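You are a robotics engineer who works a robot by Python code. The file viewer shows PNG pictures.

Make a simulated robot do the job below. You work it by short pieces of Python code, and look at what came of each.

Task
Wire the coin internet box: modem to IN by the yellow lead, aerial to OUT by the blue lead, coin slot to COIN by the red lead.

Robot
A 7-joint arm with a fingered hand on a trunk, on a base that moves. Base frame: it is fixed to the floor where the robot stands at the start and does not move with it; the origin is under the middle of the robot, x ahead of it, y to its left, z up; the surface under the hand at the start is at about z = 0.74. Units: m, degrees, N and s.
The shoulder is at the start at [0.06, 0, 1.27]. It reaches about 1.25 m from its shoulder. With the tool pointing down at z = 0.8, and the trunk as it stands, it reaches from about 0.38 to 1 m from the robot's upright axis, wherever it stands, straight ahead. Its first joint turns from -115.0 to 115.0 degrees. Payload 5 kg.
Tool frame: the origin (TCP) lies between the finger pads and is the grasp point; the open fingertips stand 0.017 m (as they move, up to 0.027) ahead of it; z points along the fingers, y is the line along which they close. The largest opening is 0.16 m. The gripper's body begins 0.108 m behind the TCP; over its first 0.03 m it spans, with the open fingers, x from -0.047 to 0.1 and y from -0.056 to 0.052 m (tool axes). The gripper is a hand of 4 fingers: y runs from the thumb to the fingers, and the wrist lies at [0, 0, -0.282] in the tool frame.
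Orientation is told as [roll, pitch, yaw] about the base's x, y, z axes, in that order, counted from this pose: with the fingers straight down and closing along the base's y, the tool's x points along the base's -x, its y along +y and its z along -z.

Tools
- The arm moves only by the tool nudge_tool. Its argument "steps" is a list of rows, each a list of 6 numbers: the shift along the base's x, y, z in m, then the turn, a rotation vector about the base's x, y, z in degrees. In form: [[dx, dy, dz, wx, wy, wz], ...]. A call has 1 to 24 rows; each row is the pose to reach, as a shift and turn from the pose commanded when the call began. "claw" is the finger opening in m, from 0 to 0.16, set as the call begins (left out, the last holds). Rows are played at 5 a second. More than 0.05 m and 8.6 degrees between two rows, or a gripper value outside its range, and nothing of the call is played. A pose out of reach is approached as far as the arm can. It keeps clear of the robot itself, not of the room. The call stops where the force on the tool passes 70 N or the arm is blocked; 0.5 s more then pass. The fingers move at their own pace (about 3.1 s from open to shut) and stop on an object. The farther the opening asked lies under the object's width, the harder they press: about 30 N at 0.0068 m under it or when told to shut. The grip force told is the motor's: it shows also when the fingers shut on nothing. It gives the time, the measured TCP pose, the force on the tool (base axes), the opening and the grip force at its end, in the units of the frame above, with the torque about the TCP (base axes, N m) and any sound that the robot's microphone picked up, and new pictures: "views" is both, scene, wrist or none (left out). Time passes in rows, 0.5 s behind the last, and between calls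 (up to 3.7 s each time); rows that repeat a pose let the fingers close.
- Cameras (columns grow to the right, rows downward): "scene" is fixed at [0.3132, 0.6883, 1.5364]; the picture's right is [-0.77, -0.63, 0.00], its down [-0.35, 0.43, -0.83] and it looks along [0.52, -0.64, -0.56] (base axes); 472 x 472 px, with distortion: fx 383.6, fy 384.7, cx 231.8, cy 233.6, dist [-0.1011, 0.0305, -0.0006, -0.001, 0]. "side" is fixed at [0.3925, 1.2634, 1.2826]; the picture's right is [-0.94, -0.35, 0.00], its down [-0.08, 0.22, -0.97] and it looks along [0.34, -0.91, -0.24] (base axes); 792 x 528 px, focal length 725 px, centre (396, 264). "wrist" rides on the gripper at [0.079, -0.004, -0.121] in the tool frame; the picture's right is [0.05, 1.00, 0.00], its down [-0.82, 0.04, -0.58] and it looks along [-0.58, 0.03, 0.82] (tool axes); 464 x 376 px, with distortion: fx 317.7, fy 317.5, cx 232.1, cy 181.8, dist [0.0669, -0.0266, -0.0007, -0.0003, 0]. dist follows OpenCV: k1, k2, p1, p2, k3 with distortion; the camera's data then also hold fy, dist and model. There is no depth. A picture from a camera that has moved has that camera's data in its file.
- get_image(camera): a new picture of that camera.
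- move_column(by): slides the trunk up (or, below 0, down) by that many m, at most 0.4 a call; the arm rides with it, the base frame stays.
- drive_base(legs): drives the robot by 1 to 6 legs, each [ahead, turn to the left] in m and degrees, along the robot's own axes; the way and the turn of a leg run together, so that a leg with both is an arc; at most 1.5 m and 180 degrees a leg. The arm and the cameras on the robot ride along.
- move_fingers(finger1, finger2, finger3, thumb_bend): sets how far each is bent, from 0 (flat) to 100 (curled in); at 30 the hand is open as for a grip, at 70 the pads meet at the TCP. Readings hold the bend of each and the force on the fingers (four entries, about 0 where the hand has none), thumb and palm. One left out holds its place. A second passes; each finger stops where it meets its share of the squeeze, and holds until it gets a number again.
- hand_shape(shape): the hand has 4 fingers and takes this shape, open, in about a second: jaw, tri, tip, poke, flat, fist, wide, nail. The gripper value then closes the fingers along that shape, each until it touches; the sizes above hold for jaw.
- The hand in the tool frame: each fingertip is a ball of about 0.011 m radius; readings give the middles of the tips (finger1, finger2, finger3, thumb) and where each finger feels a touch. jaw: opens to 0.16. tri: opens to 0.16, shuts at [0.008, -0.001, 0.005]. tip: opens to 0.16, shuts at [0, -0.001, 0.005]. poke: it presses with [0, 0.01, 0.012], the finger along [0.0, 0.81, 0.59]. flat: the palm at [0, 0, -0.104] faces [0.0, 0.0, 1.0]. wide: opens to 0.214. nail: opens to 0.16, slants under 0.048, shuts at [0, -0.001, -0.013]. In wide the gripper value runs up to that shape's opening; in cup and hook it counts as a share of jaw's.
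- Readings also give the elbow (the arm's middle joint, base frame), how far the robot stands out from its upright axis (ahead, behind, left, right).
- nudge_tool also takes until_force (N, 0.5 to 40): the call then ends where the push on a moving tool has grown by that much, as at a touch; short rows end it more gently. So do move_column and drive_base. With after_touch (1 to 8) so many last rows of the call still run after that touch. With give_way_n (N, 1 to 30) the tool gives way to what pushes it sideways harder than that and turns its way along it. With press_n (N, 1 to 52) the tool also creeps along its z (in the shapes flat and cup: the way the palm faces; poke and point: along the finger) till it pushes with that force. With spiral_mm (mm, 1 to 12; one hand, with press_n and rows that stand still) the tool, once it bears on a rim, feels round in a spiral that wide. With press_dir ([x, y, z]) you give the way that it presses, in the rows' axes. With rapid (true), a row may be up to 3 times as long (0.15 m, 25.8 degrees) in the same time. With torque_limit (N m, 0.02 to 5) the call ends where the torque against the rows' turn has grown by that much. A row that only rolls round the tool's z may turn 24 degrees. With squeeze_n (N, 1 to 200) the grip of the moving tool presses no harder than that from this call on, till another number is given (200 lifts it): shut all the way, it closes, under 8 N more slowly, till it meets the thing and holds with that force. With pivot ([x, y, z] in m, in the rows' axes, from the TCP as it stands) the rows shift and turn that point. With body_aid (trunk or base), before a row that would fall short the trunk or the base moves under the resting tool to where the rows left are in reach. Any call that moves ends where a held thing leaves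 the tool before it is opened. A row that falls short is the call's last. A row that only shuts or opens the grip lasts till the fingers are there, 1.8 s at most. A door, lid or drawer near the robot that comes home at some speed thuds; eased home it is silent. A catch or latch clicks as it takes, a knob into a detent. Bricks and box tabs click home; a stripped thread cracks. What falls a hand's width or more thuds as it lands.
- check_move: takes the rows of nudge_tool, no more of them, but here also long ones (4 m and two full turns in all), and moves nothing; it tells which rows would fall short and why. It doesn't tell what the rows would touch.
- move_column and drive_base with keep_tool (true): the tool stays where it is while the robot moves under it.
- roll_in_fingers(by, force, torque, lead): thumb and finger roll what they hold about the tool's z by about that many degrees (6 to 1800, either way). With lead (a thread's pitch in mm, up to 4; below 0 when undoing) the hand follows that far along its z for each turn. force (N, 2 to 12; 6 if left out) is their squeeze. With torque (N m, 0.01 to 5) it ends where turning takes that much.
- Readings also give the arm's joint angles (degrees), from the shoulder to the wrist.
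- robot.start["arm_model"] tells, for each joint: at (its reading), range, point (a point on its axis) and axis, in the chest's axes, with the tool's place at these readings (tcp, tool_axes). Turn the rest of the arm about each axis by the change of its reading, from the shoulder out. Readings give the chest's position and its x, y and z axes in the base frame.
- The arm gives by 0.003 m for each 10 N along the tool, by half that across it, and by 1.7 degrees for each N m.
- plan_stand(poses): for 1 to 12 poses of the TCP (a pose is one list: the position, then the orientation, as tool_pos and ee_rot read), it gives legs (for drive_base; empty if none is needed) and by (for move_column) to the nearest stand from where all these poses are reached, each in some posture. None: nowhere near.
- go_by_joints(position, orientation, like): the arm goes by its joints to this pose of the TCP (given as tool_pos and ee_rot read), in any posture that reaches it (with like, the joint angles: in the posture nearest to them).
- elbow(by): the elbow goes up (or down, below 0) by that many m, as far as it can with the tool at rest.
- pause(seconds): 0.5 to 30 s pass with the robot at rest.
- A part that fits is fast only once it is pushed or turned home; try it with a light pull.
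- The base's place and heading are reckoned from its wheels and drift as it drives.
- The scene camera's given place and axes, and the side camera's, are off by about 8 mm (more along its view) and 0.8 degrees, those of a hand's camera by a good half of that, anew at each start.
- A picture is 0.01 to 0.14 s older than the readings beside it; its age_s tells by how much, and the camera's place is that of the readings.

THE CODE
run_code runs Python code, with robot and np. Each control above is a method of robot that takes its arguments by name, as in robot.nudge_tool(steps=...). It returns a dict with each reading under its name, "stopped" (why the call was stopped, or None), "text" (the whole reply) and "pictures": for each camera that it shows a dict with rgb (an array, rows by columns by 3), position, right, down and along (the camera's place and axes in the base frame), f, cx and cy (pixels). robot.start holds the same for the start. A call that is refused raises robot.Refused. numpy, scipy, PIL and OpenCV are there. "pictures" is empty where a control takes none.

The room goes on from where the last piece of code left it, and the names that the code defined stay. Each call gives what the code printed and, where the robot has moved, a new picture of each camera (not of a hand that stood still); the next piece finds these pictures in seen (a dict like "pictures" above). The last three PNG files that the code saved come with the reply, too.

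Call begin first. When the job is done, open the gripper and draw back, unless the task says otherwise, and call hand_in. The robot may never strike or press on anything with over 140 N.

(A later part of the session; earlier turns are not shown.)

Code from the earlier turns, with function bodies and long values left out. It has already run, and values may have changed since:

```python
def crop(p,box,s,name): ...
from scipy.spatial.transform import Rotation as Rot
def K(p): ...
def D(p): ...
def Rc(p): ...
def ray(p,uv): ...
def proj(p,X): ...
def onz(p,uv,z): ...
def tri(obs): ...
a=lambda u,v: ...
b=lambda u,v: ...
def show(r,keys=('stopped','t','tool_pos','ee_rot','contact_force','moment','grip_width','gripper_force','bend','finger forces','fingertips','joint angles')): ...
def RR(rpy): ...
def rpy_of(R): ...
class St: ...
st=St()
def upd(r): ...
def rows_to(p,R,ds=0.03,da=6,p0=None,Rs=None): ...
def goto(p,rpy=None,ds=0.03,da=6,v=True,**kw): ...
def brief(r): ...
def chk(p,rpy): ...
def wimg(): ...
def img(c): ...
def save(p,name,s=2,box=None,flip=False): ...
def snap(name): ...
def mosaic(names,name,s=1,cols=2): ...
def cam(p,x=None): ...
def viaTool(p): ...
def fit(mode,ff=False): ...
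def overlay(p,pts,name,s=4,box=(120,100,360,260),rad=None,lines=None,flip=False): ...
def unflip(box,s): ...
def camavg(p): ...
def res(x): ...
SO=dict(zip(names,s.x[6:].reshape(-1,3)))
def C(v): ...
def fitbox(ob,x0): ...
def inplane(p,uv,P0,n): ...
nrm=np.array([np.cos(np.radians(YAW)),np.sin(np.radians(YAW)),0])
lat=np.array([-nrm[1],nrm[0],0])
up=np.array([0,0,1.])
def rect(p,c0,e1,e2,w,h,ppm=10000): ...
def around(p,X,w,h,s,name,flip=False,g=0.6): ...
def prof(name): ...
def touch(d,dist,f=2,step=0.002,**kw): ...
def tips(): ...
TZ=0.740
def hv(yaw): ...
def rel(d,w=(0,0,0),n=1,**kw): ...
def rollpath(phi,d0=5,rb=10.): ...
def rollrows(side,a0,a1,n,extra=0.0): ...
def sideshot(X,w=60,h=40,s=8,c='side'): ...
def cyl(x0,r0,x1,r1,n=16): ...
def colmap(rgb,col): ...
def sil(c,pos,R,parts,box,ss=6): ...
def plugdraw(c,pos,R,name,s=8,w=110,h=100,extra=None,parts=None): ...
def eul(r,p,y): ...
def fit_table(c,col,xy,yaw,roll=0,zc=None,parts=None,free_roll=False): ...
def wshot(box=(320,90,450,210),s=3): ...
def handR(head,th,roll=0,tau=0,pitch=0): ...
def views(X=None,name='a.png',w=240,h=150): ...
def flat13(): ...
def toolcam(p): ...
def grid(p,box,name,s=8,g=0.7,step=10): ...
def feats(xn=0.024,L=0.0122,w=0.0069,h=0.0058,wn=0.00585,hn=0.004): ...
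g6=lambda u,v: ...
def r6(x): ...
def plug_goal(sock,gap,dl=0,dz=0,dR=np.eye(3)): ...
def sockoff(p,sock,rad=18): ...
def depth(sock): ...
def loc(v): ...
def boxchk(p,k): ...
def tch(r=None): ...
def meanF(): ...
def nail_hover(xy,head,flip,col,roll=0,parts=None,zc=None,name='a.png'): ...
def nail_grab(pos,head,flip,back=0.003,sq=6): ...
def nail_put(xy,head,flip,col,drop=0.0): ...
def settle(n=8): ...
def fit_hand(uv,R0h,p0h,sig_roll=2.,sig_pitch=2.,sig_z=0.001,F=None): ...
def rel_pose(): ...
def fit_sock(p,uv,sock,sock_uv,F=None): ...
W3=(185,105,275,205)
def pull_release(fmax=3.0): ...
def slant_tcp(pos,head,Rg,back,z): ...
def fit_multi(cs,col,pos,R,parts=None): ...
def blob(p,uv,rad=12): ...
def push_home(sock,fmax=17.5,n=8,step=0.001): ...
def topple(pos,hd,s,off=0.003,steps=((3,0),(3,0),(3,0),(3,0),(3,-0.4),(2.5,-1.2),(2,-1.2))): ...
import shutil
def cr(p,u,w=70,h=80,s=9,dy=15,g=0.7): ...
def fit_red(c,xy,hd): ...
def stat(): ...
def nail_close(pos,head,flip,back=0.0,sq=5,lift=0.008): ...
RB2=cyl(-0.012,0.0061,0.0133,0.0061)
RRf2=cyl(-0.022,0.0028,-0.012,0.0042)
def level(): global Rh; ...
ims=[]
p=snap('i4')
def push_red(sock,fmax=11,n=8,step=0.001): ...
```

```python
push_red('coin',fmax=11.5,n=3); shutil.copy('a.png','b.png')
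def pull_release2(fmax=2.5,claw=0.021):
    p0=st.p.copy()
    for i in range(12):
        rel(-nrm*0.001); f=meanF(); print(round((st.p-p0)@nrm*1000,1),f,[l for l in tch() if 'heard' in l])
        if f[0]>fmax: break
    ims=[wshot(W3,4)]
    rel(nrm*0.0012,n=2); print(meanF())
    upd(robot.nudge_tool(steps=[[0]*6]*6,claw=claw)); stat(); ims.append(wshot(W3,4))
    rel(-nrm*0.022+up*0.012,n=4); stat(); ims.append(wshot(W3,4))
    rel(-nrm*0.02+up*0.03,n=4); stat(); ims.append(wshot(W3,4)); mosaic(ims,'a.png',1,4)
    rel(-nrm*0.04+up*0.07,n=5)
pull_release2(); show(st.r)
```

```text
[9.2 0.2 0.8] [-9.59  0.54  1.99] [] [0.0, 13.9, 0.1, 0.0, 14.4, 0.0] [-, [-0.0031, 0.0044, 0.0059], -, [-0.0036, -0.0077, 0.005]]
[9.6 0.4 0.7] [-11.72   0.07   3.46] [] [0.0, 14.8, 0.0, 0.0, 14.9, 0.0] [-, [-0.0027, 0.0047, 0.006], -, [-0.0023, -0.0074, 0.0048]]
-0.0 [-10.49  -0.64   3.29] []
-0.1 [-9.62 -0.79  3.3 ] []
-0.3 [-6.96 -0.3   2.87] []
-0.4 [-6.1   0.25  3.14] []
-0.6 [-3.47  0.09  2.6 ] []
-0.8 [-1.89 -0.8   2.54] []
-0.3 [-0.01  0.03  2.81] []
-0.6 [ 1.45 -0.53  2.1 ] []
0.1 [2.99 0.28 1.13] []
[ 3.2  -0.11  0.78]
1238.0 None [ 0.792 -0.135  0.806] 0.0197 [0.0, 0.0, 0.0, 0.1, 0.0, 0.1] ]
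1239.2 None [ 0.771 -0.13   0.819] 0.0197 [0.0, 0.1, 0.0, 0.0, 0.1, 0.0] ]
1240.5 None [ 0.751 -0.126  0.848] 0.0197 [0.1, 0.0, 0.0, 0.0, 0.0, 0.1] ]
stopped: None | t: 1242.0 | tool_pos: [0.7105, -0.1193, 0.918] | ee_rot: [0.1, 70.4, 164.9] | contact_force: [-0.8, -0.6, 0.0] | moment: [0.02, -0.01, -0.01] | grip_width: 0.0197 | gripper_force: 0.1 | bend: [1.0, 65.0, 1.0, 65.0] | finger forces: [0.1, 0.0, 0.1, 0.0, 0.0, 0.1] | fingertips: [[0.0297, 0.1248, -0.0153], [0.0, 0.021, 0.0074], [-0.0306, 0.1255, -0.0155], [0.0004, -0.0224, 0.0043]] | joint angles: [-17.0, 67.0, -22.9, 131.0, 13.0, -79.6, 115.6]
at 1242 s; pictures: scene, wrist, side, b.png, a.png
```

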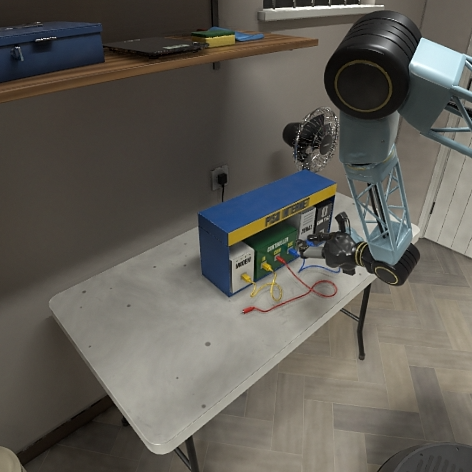

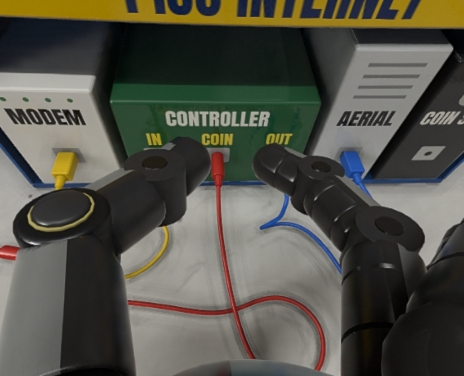

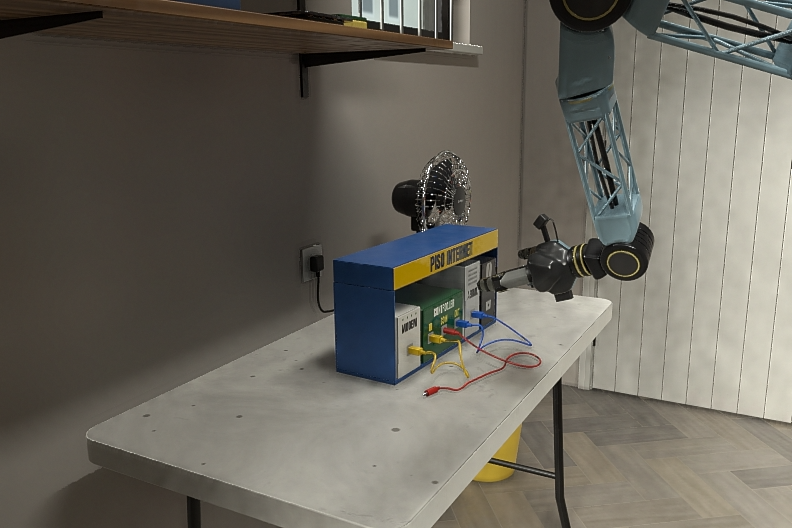

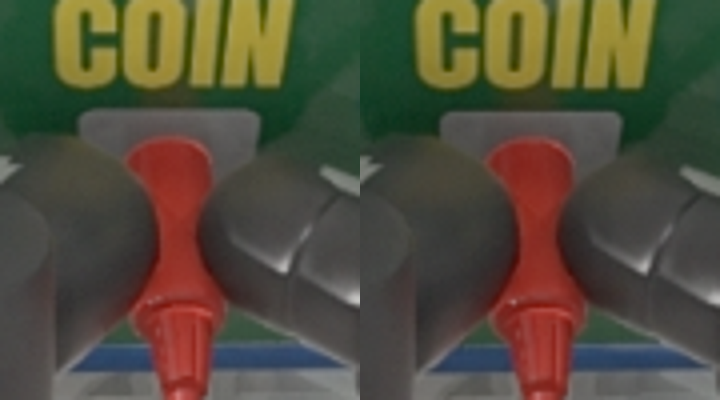

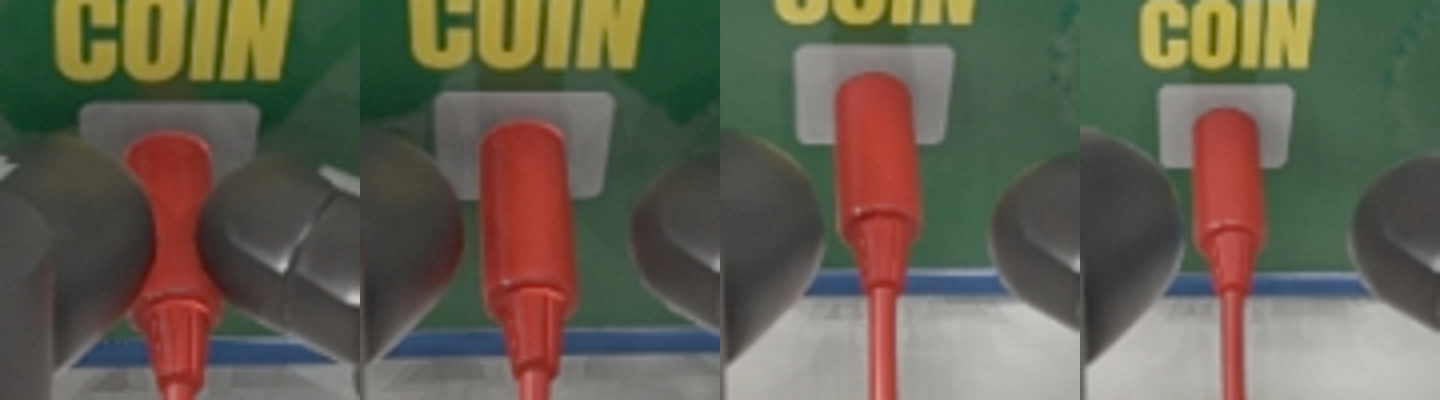

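```python
goto([0.64,-0.08,0.98],None,ds=0.02,v=False)
goto([0.62,-0.02,0.96],[0,0,172],ds=0.02,da=6,v=False)
goto([0.63,0.05,0.93],[0,0,-110],ds=0.02,da=7,v=False); pa=snap('r7')
goto([0.67,0.09,0.87],[0,0,-70],ds=0.02,da=7,claw=0.16,squeeze_n=200); p=snap('r8')
mosaic(['r7','r8'],'a.png',2,2); print(tips())
```

```text
stopped: None | t: 1251.6 | tool_pos: [0.6695, 0.0889, 0.8706] | ee_rot: [-0.3, 0.1, -69.8] | contact_force: [0.5, 0.2, -0.1] | grip_width: 0.1041 | gripper_force: 0.0 | joint angles: [16.6, 55.6, 31.8, 108.7, -54.3, 32.6, 32.2] | elbow: [0.4804, -0.1011, 1.5271]
[[0.7771 0.1597 0.8852]
 [0.7517 0.1186 0.8646]
 [0.7983 0.1033 0.8854]
 [0.5885 0.0595 0.8658]]
at 1252 s; pictures: scene, wrist, side, a.png
```

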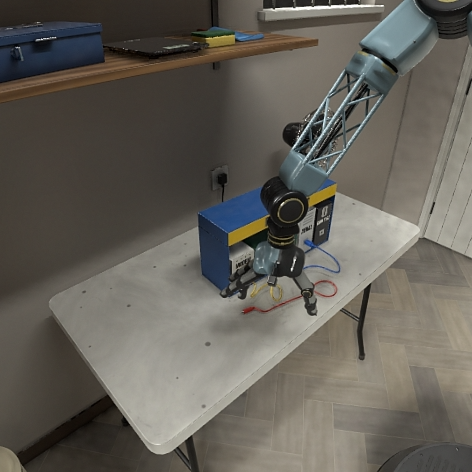

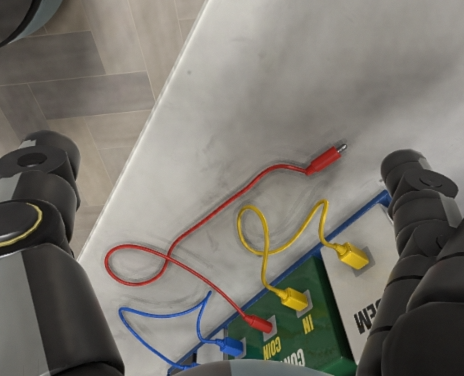

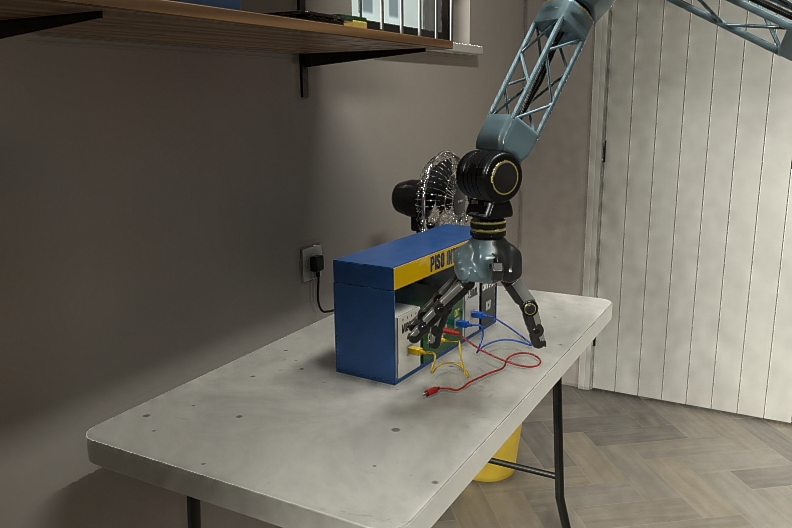

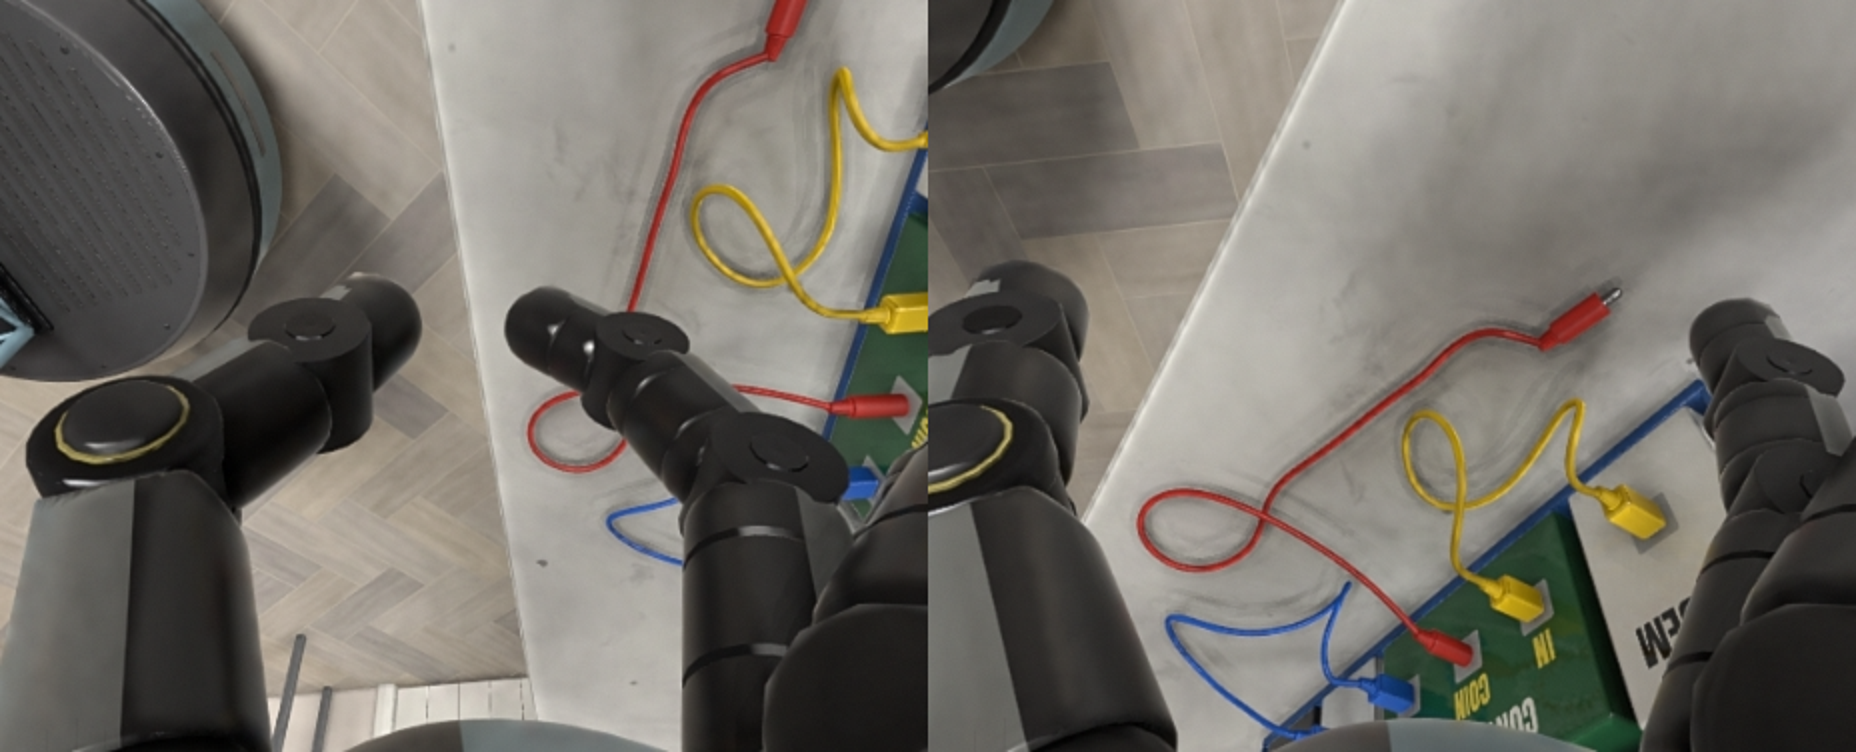

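```python
c=C('r8'); c7=C('r7'); r1p,R,x1,e1=fit_red(c,onz(c,(325,158),0.746)[:2],65); print(r1p,x1,e1); r1h=x1[2]
print('yellow low point',tri([(c7,(421.5,35)),(c,(324,201))]))
print('yellow relief modem',tri([(c7,(455,72)),(c,(334,246))]))
print('box corner',onz(c,(385,192),0.745))
print('red cord',[onz(c,q,0.742).round(3) for q in [(307,172),(280,165),(250,185),(205,220),(172,245),(168,257),(135,284),(107,262),(125,246)]])
print('edge',[ (onz(c,q,TZ).round(3), round(0.6105+0.1452*onz(c,q,TZ)[1],3)) for q in [(195,25),(120,190)]])
```

```text
[0.7804 0.0588 0.746 ] [780.4164  58.7967  65.7901] 125.54246520996094
yellow low point (array([0.7891, 0.0336, 0.7754]), [array([-1.3,  1.2]), array([ 1.2, -0.2])])
yellow relief modem (array([0.8031, 0.0098, 0.8058]), [array([ 1.6, -1.4]), array([-1.5,  0.2])])
box corner [0.8588 0.0487 0.745 ]
red cord [array([0.775, 0.038, 0.742]), array([0.746, 0.035, 0.742]), array([0.73 , 0.001, 0.742]), array([ 0.704, -0.062,  0.742]), array([ 0.683, -0.114,  0.742]), array([ 0.684, -0.136,  0.742]), array([ 0.66 , -0.201,  0.742]), array([ 0.619, -0.172,  0.742]), array([ 0.633, -0.136,  0.742])]
edge [(array([0.63 , 0.118, 0.74 ]), np.float64(0.628)), (array([ 0.61 , -0.058,  0.74 ]), np.float64(0.602))]
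at 1252 s; pictures: none, as the robot has not moved
```

```python
goto([0.67,0.13,0.88],[0,0,-10],da=7,v=False)
Rg=Rot.from_rotvec(hv(50)*np.radians(3)).as_matrix()@RR([0,0,50])
THt=np.array(st.r['fingertips'][3]); print(THt)
A=r1p+hv(r1h)*0.003+hv(r1h-90)*0.0235; A[2]=TZ+0.011
t=A-Rg@THt; goto(t+[-0.01,0.015,0.09],Rg,ds=0.015,da=6,v=False); 
goto(t+[0,0,0.05],Rg,ds=0.01,v=False,until_force=4); p=snap('r9'); stat(); print(tips(),A)
mosaic([sideshot([0.79,0.05,0.78],130,100,6),sideshot([0.79,0.05,0.78],130,100,6,'scene')],'a.png',1,2)
```

```text
[ 0.0001 -0.0929  0.0042]
1259.9 None [0.731 0.11  0.809] 0.1599 [0.0, 0.0, 0.0, 0.0, 0.0, 0.0] ]
[[0.6169 0.167  0.8306]
 [0.6606 0.168  0.807 ]
 [0.6553 0.2134 0.831 ]
 [0.8012 0.0496 0.8006]] [0.8031 0.0519 0.751 ]
at 1260 s; pictures: scene, wrist, side, a.png
```

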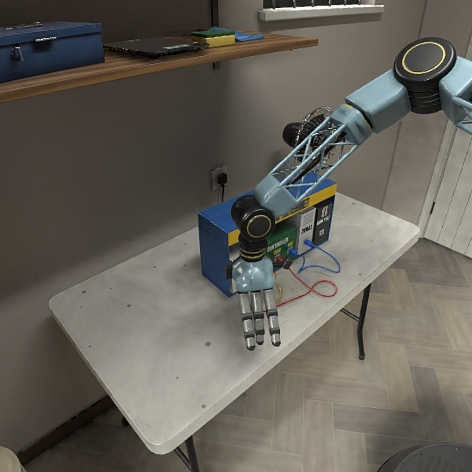

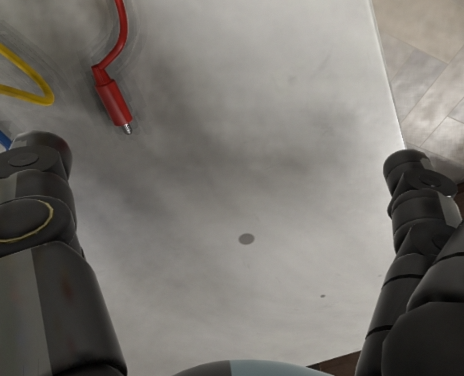

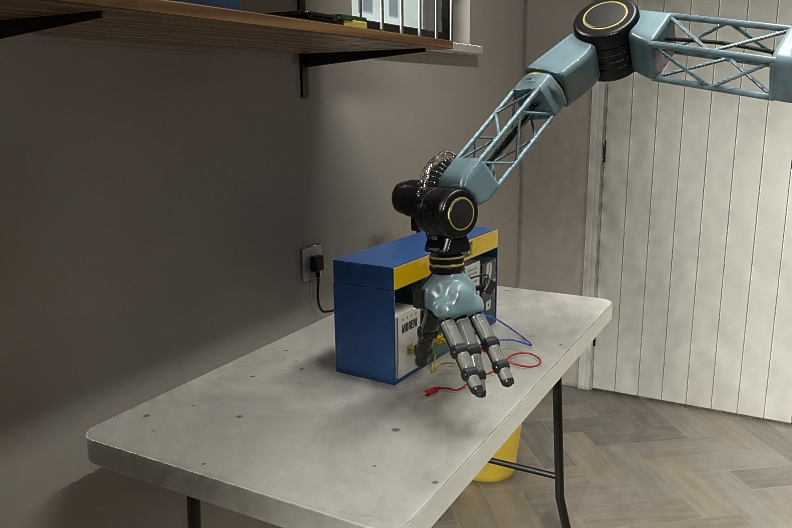

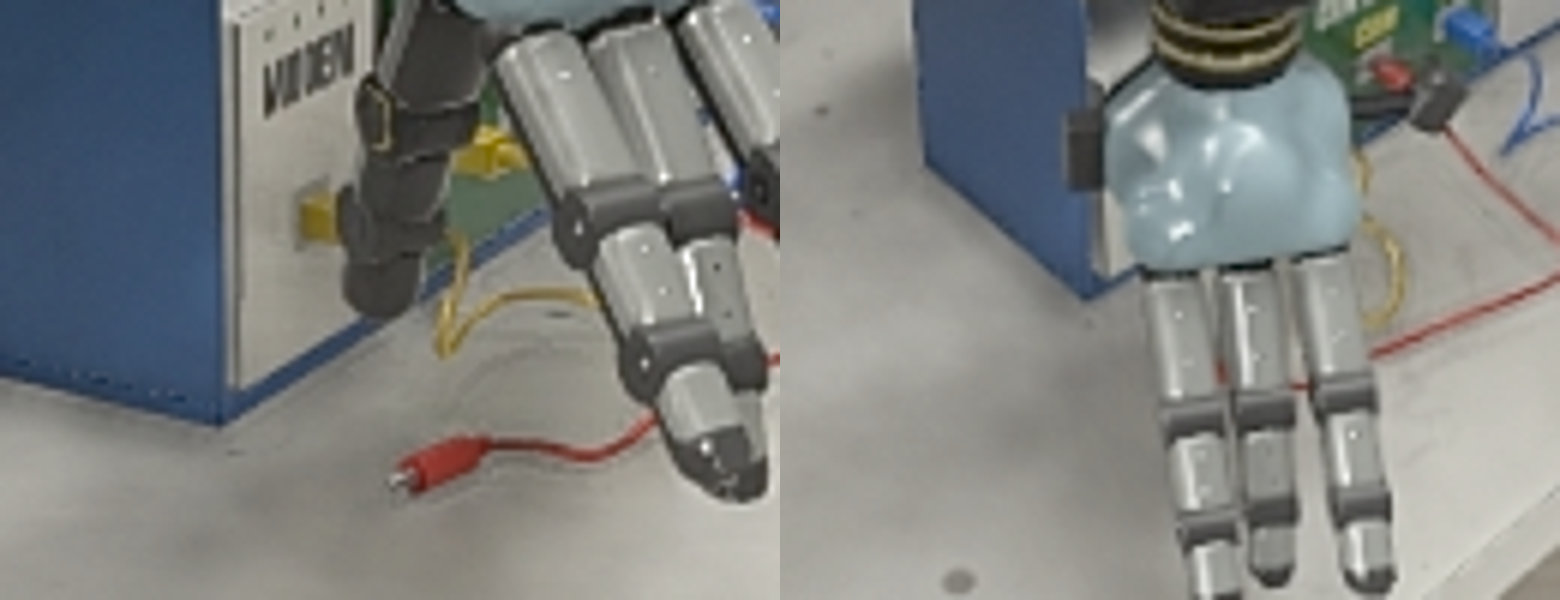

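```python
e=A-tips()[3]; e[2]=0
r=rel(e+[0,0,-0.036],n=8,until_force=3); stat(); Wb=(0,60,170,230); ims=[wshot(Wb,2)]
r=touch([0,0,-1],0.018,2,0.001); stat(); print(tips()[3]); ims.append(wshot(Wb,2))
rel([0,0,0.0015])
for i in range(3):
    r=rel(hv(145)*0.02,n=4,until_force=5); print(tips()[3],r['finger forces'],r['contact_force'],r['stopped']); ims.append(wshot(Wb,2))
rel(-hv(145)*0.004+up*0.002); rel(up*0.05,n=5); mosaic(ims,'a.png',1,5); upd(robot.pause(seconds=1)); p=snap('r10')
```

```text
1262.0 None [0.736 0.112 0.772] 0.1599 [0.0, 0.0, 0.0, 0.0, 0.0, 0.0] ]
1265.8 stopped in row 16: the force on the tool changed by as much as was asked; the commanded pose now lies on the row's line, as far along as the tool got [0.734 0.111 0.76 ] 0.1599 [0.1, 0.0, 0.1, 0.0, 1.2, 0.1] touch: [-, -, -, [-0.0009, -0.0929, 0.0155]]
[0.8048 0.0513 0.7518]
[0.7869 0.0648 0.7519] [0.0, 0.1, 0.0, 0.0, 0.2, 0.0] [-0.1, 0.3, -0.7] None
[0.7727 0.0755 0.7514] [0.1, 0.1, 0.1, 0.0, 0.8, 0.0] [-0.1, 0.2, 0.6] None
[0.7553 0.086  0.7529] [0.0, 0.0, 0.0, 0.1, 0.5, 0.0] [-0.3, -0.1, -0.7] None
at 1274 s; pictures: scene, wrist, side, a.png
```

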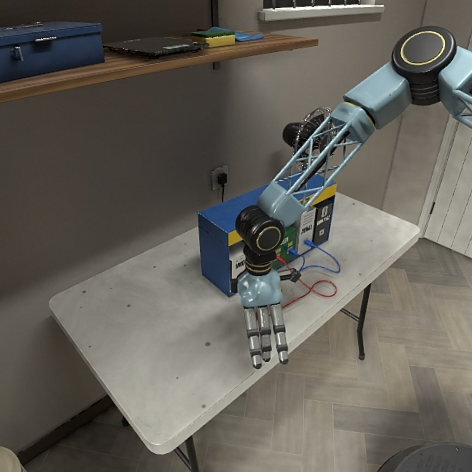

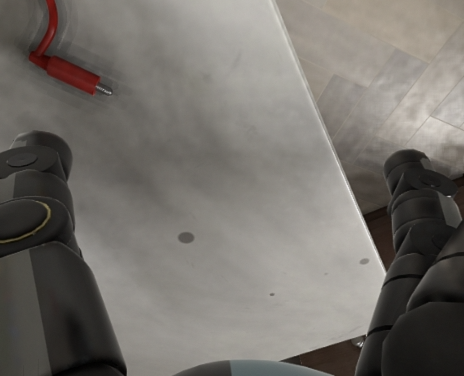

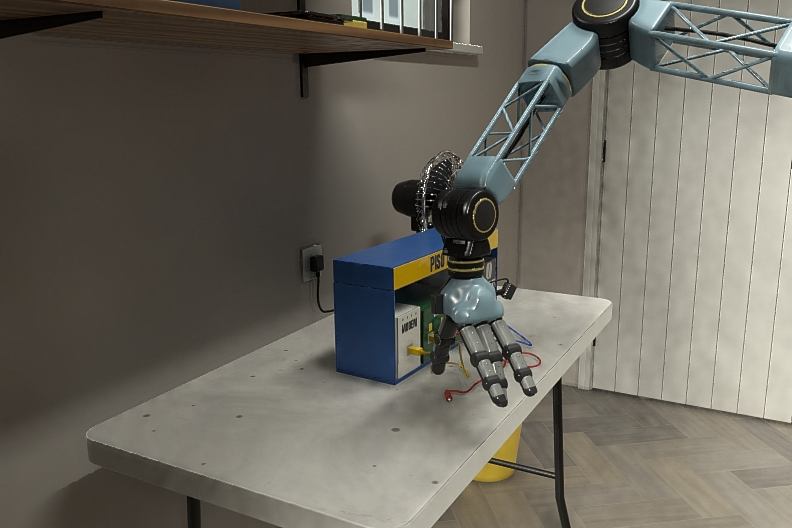

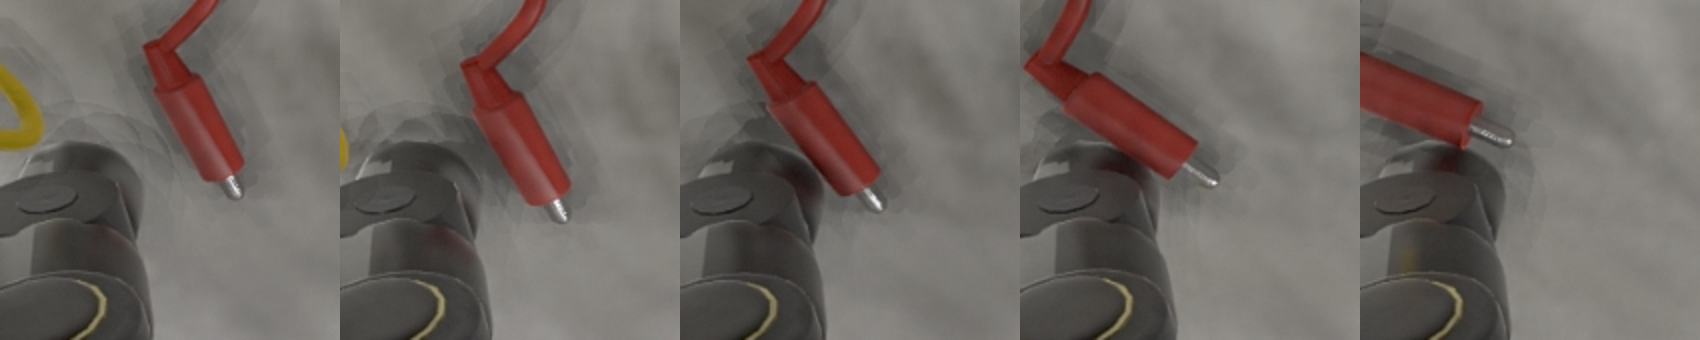

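```python
RP=[RB2,RRf2]
c=C('r10'); r1p,R,x1,e1=fit_red(c,onz(c,(73,74),0.746)[:2],115); print(r1p,x1,e1); r1h=x1[2]
goto([0.68,0.13,0.90],[0,0,40],v=False)
upd(robot.hand_shape(shape='nail')); upd(robot.nudge_tool(steps=[[0]*6]*6,claw=0.026))
goto([0.68,0.12,0.88],[0,0,r1h-180],da=7,v=False)
goto([r1p[0]-0.015,r1p[1]+0.015,0.83],[0,0,r1h-180],ds=0.015,v=False); print(tips())
r1p,r1h=nail_hover(r1p[:2],r1h,True,'r',parts=RP,zc=TZ+0.006); stat(); print(tips())
```

```text
[0.745  0.0674 0.746 ] [745.0068  67.4361 112.7871] 307.61053466796875
[[0.8339 0.157  0.8454]
 [0.7518 0.0901 0.8435]
 [0.8551 0.1018 0.8452]
 [0.706  0.0715 0.8453]]
fit [0.745  0.0682 0.746 ] [745.0212  68.201  113.351 ] 208.00677490234375
1286.5 None [0.745 0.069 0.784] 0.0264 [0.1, 0.1, 0.1, 0.0, 0.0, 0.0] ]
[[0.8479 0.1456 0.7998]
 [0.7666 0.0778 0.7968]
 [0.8698 0.0906 0.7995]
 [0.721  0.0587 0.798 ]]
at 1286 s; pictures: scene, wrist, side, a.png
```

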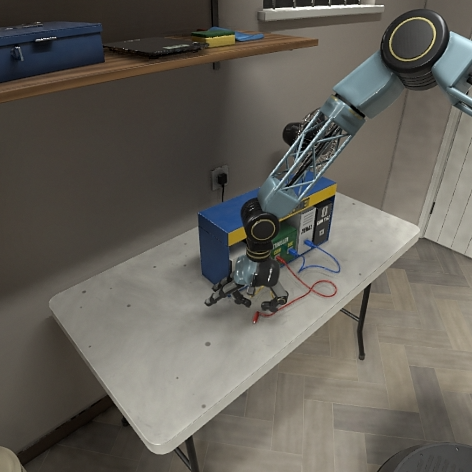

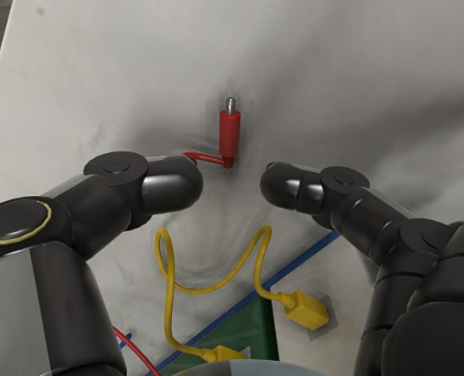

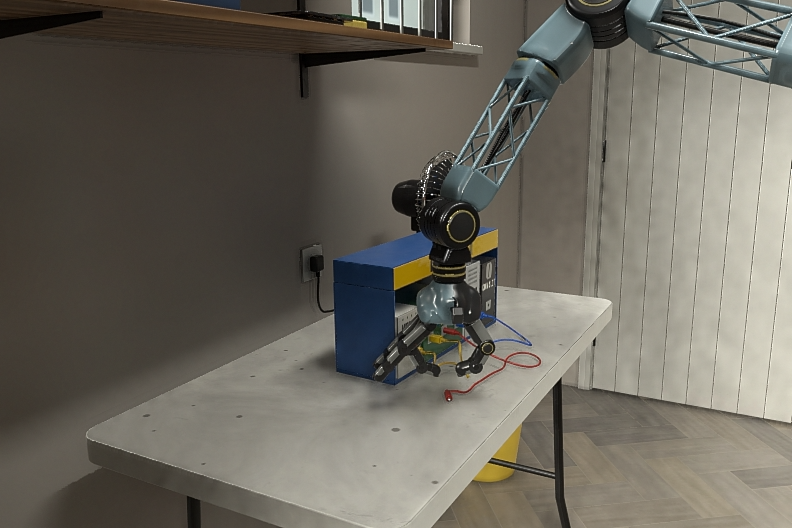

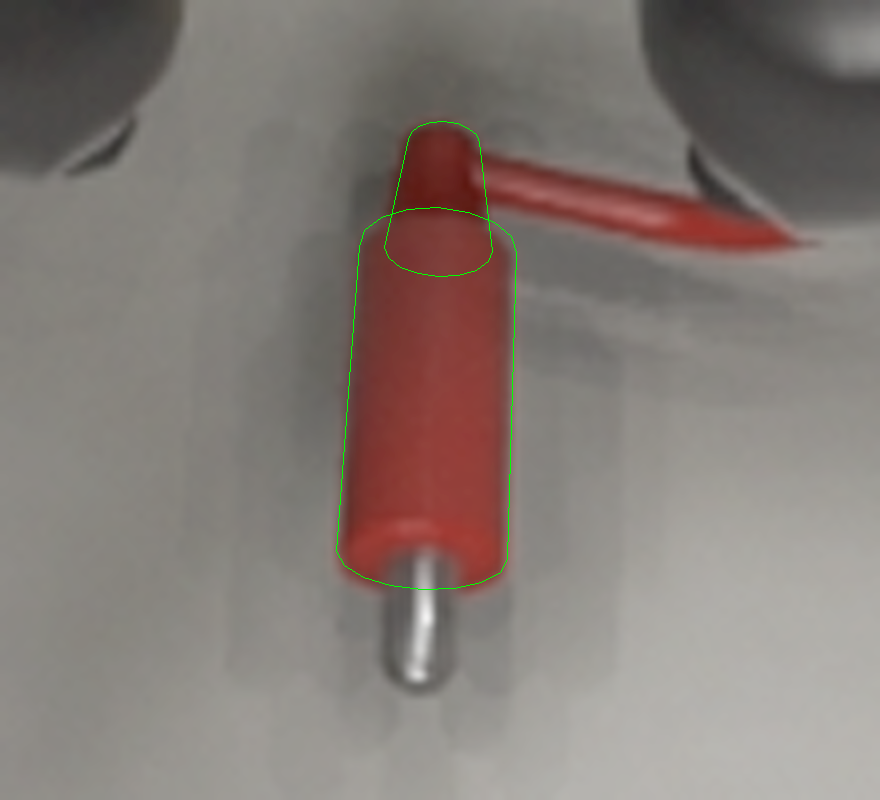

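```python
ims=nail_close(r1p,r1h,True,back=0.0005,sq=8,lift=0.02)
for sq in (12,):
    r=upd(robot.nudge_tool(steps=[[0]*6]*6,claw=0.0,squeeze_n=sq)); stat(); upd(robot.pause(seconds=1)); stat(); ims.append(wshot((165,120,305,240)))
mosaic(ims,'a.png',1,len(ims))
```

```text
[0.7466 0.0671 0.738 ] [0.1, 0.5, 0.0, 0.0, 1.2, 0.1]
1293.1 None [0.749 0.068 0.74 ] 0.0054 [2.4, 6.2, 4.5, 0.0, 6.5, 0.0] touch: [[0.0302, 0.1117, 0.0044], [0.0002, 0.004, -0.0096], [-0.0306, 0.1124, 0.0041], [0.0005, -0.0084, -0.01
1294.2 None [0.746 0.068 0.757] 0.0054 [0.1, 6.1, 0.1, 0.0, 6.5, 0.0] touch: [-, [-0.0001, 0.0047, -0.0102], -, [0.0, -0.0078, -0.0103]]
1295.5 None [0.746 0.068 0.757] 0.0051 [0.0, 9.2, 0.0, 0.0, 9.1, 0.0] touch: [-, [-0.0001, 0.0032, -0.01], -, [0.0002, -0.0073, -0.0112]]
1296.5 None [0.746 0.068 0.757] 0.0051 [0.0, 9.1, 0.1, 0.1, 9.1, 0.0] touch: [-, [-0.0006, 0.0036, -0.0103], -, [0.0001, -0.0074, -0.0109]]
at 1297 s; pictures: scene, wrist, side, a.png
```

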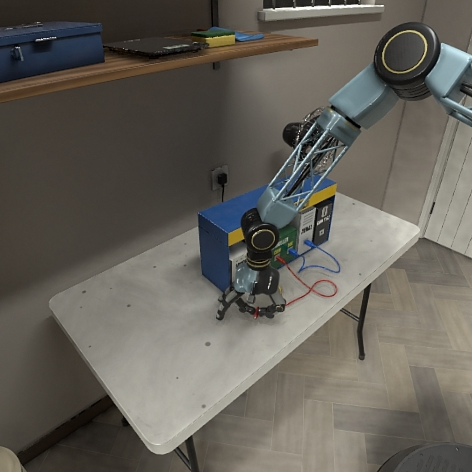

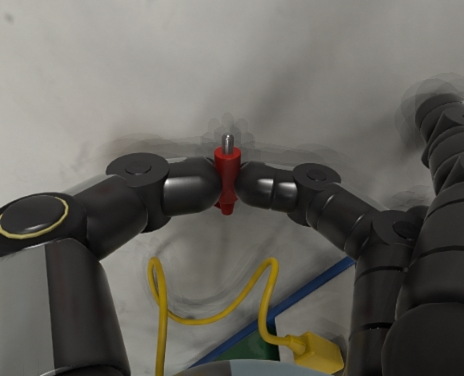

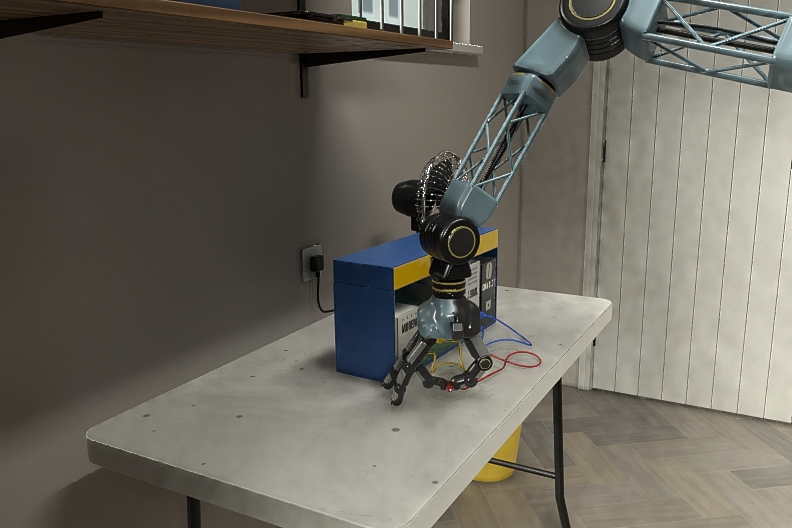

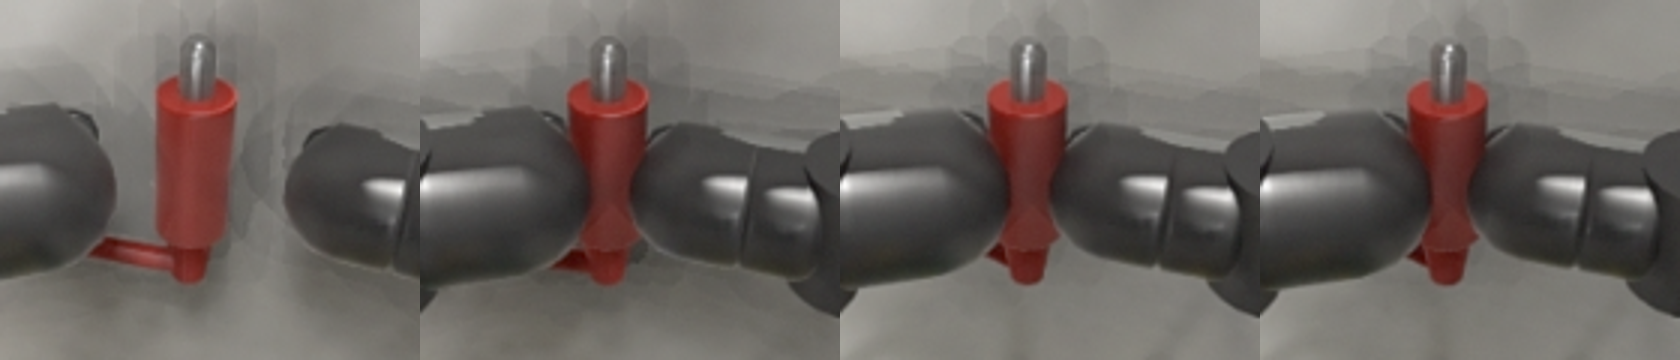

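```python
ims=[]; XB=[0.69,-0.08,0.90]
for P,yaw in [((0.725,0.085,0.85),-85),((0.705,0.07,0.98),-105),((0.695,0.03,1.08),-125)]:
    r=goto(P,[0,0,yaw],ds=0.01,da=4,v=False); stat(); print(meanF()); ims.append(sideshot(XB,200,260,3))
    if r['stopped'] or r['finger forces'][1]<2: break
mosaic(ims,'a.png',1,len(ims))
```

```text
1299.0 None [0.725 0.084 0.849] 0.0051 [0.1, 9.1, 0.1, 0.0, 9.1, 0.0] touch: [-, [-0.0001, 0.0035, -0.01], -, [0.0003, -0.0085, -0.0116]]
[ 0.11 -0.35  0.19]
1302.7 None [0.706 0.07  0.982] 0.0051 [0.1, 9.2, 0.1, 0.0, 9.1, 0.0] touch: [-, [0.0001, 0.003, -0.0099], -, [0.0002, -0.0077, -0.0113]]
[-0.32 -0.07 -0.17]
1306.0 None [0.696 0.03  1.081] 0.0043 [0.0, 9.5, 0.0, 0.0, 9.9, 0.0] touch: [-, [-0.0002, 0.003, -0.0098], -, [0.0005, -0.008, -0.0104]]
[-0.03 -0.29 -0.27]
at 1307 s; pictures: scene, wrist, side, a.png
```

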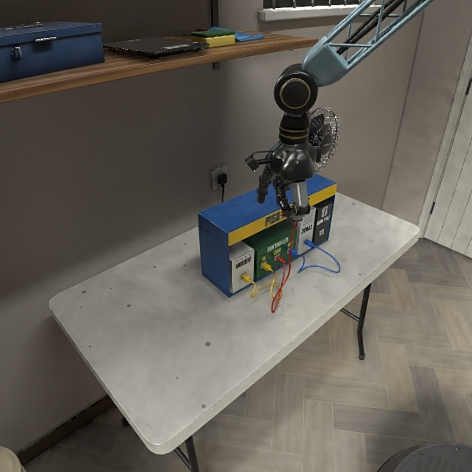

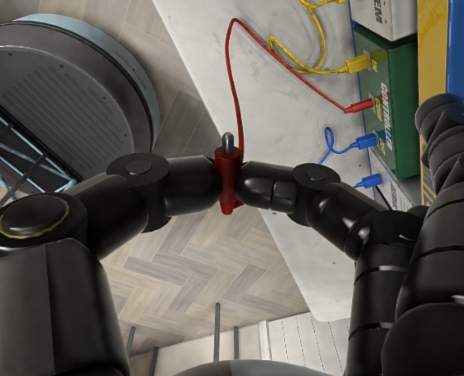

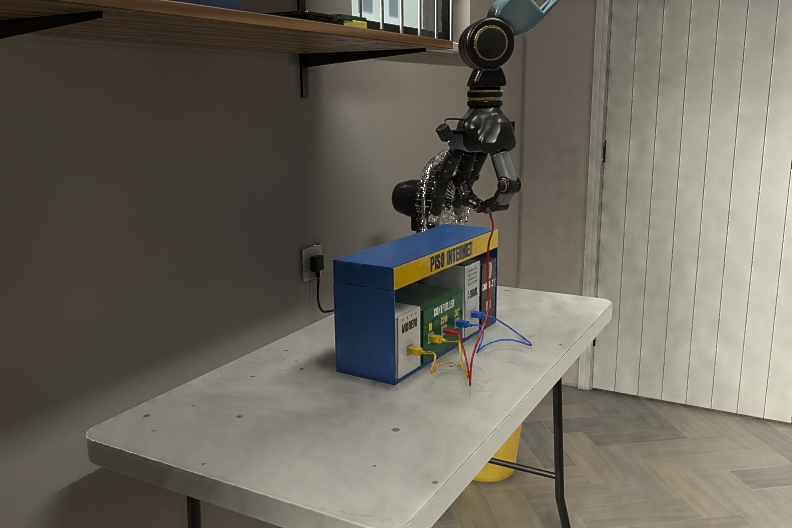

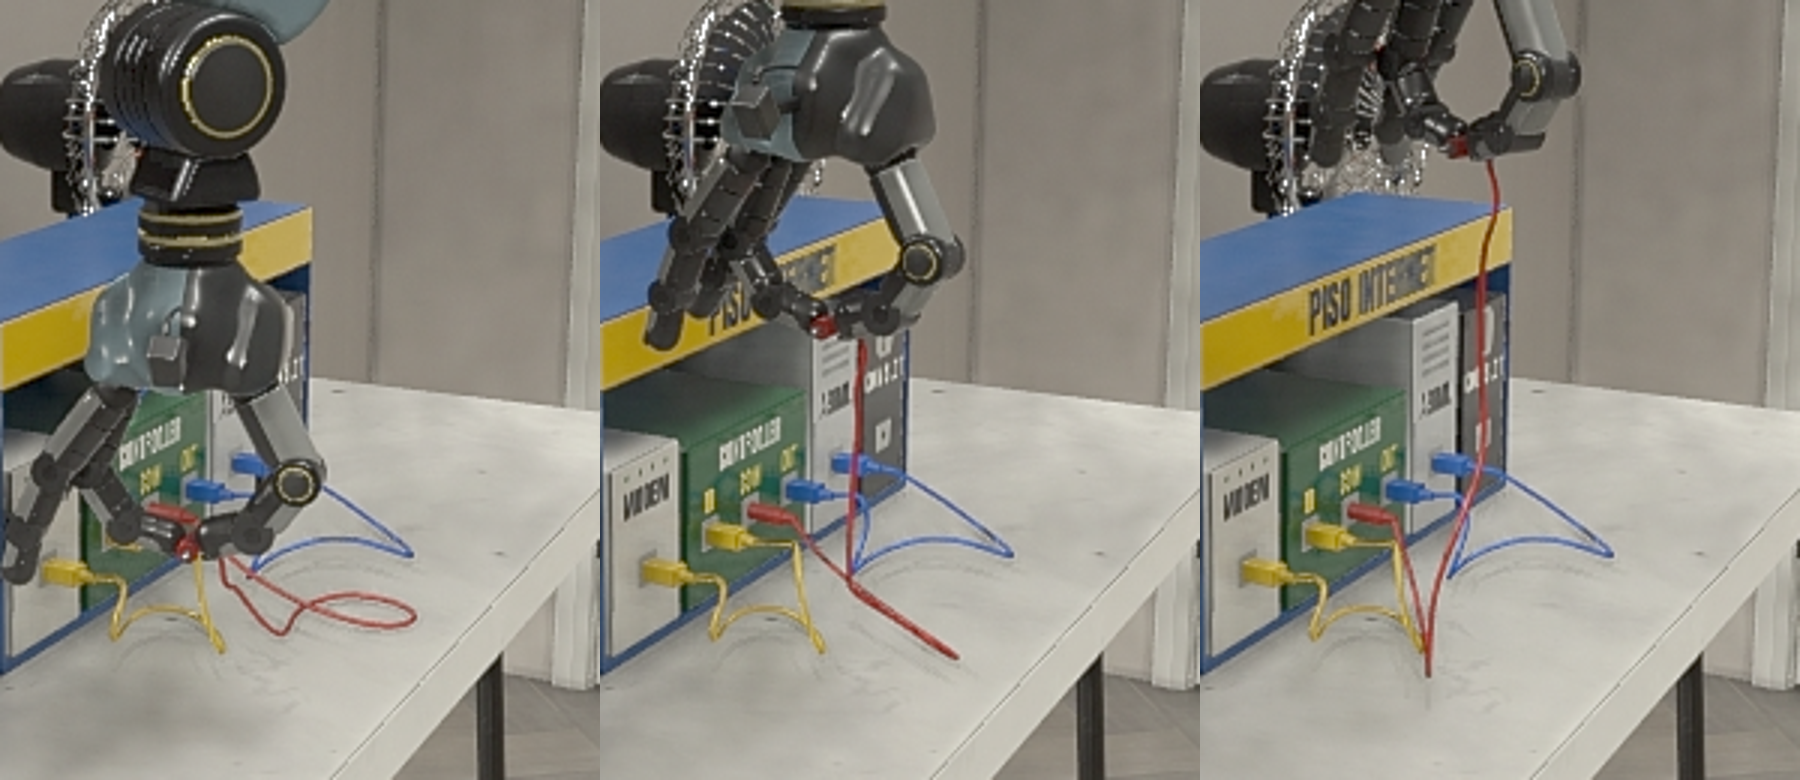

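```python
ims=[]; XB=[0.68,-0.25,0.88]; CR=SO['coin']-nrm*0.036
for k,(P,yaw) in enumerate([((0.675,-0.05,1.19),-150),((0.655,-0.20,1.21),-190),((0.625,-0.36,1.14),-225),((0.60,-0.475,1.0),-250),((0.59,-0.525,0.88),-258),((0.586,-0.535,0.80),-258)]):
    r=goto(P,[0,0,yaw],ds=0.011,da=4,v=False); stat(); print('chord',round(np.linalg.norm(st.p-CR),3),meanF())
    if k in(1,3,5): ims.append(sideshot(XB,200,200,3,'scene'))
    if r['stopped'] or r['finger forces'][1]<2: break
mosaic(ims,'a.png',1,len(ims))
```

```text
1309.8 None [ 0.674 -0.05   1.19 ] 0.0043 [0.0, 9.5, 0.1, 0.0, 9.6, 0.0] touch: [-, [-0.0001, 0.0027, -0.0105], -, [-0.0002, -0.0083, -0.0096]]
chord 0.413 [ 0.02 -0.23 -0.45]
1313.7 None [ 0.654 -0.2    1.211] 0.0042 [0.0, 9.5, 0.1, 0.0, 9.6, 0.1] touch: [-, [-0.0002, 0.0041, -0.0096], -, [-0.0002, -0.0081, -0.0104]]
chord 0.437 [ 0.16  0.13 -0.49]
1318.3 None [ 0.627 -0.358  1.139] 0.0042 [0.0, 9.4, 0.0, 0.0, 9.5, 0.1] touch: [-, [-0.0006, 0.0033, -0.0101], -, [0.0005, -0.0074, -0.0107]]
chord 0.437 [-0.04  0.09 -0.31]
1322.6 None [ 0.599 -0.477  1.   ] 0.0043 [0.0, 9.2, 0.0, 0.0, 9.3, 0.0] touch: [-, [-0.0002, 0.0028, -0.0101], -, [0.0006, -0.0083, -0.0101]]
chord 0.439 [-0.27  0.33 -0.29]
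1326.2 None [ 0.59  -0.525  0.879] 0.0043 [0.1, 9.1, 0.0, 0.0, 9.4, 0.1] touch: [-, [0.0, 0.0027, -0.0104], -, [-0.0001, -0.008, -0.0102]]
chord 0.444 [-0.06 -0.02  0.08]
1328.9 None [ 0.586 -0.535  0.8  ] 0.0045 [0.0, 9.1, 0.0, 0.0, 9.2, 0.1] touch: [-, [-0.0001, 0.0028, -0.01], -, [-0.001, -0.0079, -0.0094]]
chord 0.448 [-0.24 -0.14  0.2 ]
at 1329 s; pictures: scene, wrist, side, a.png
```

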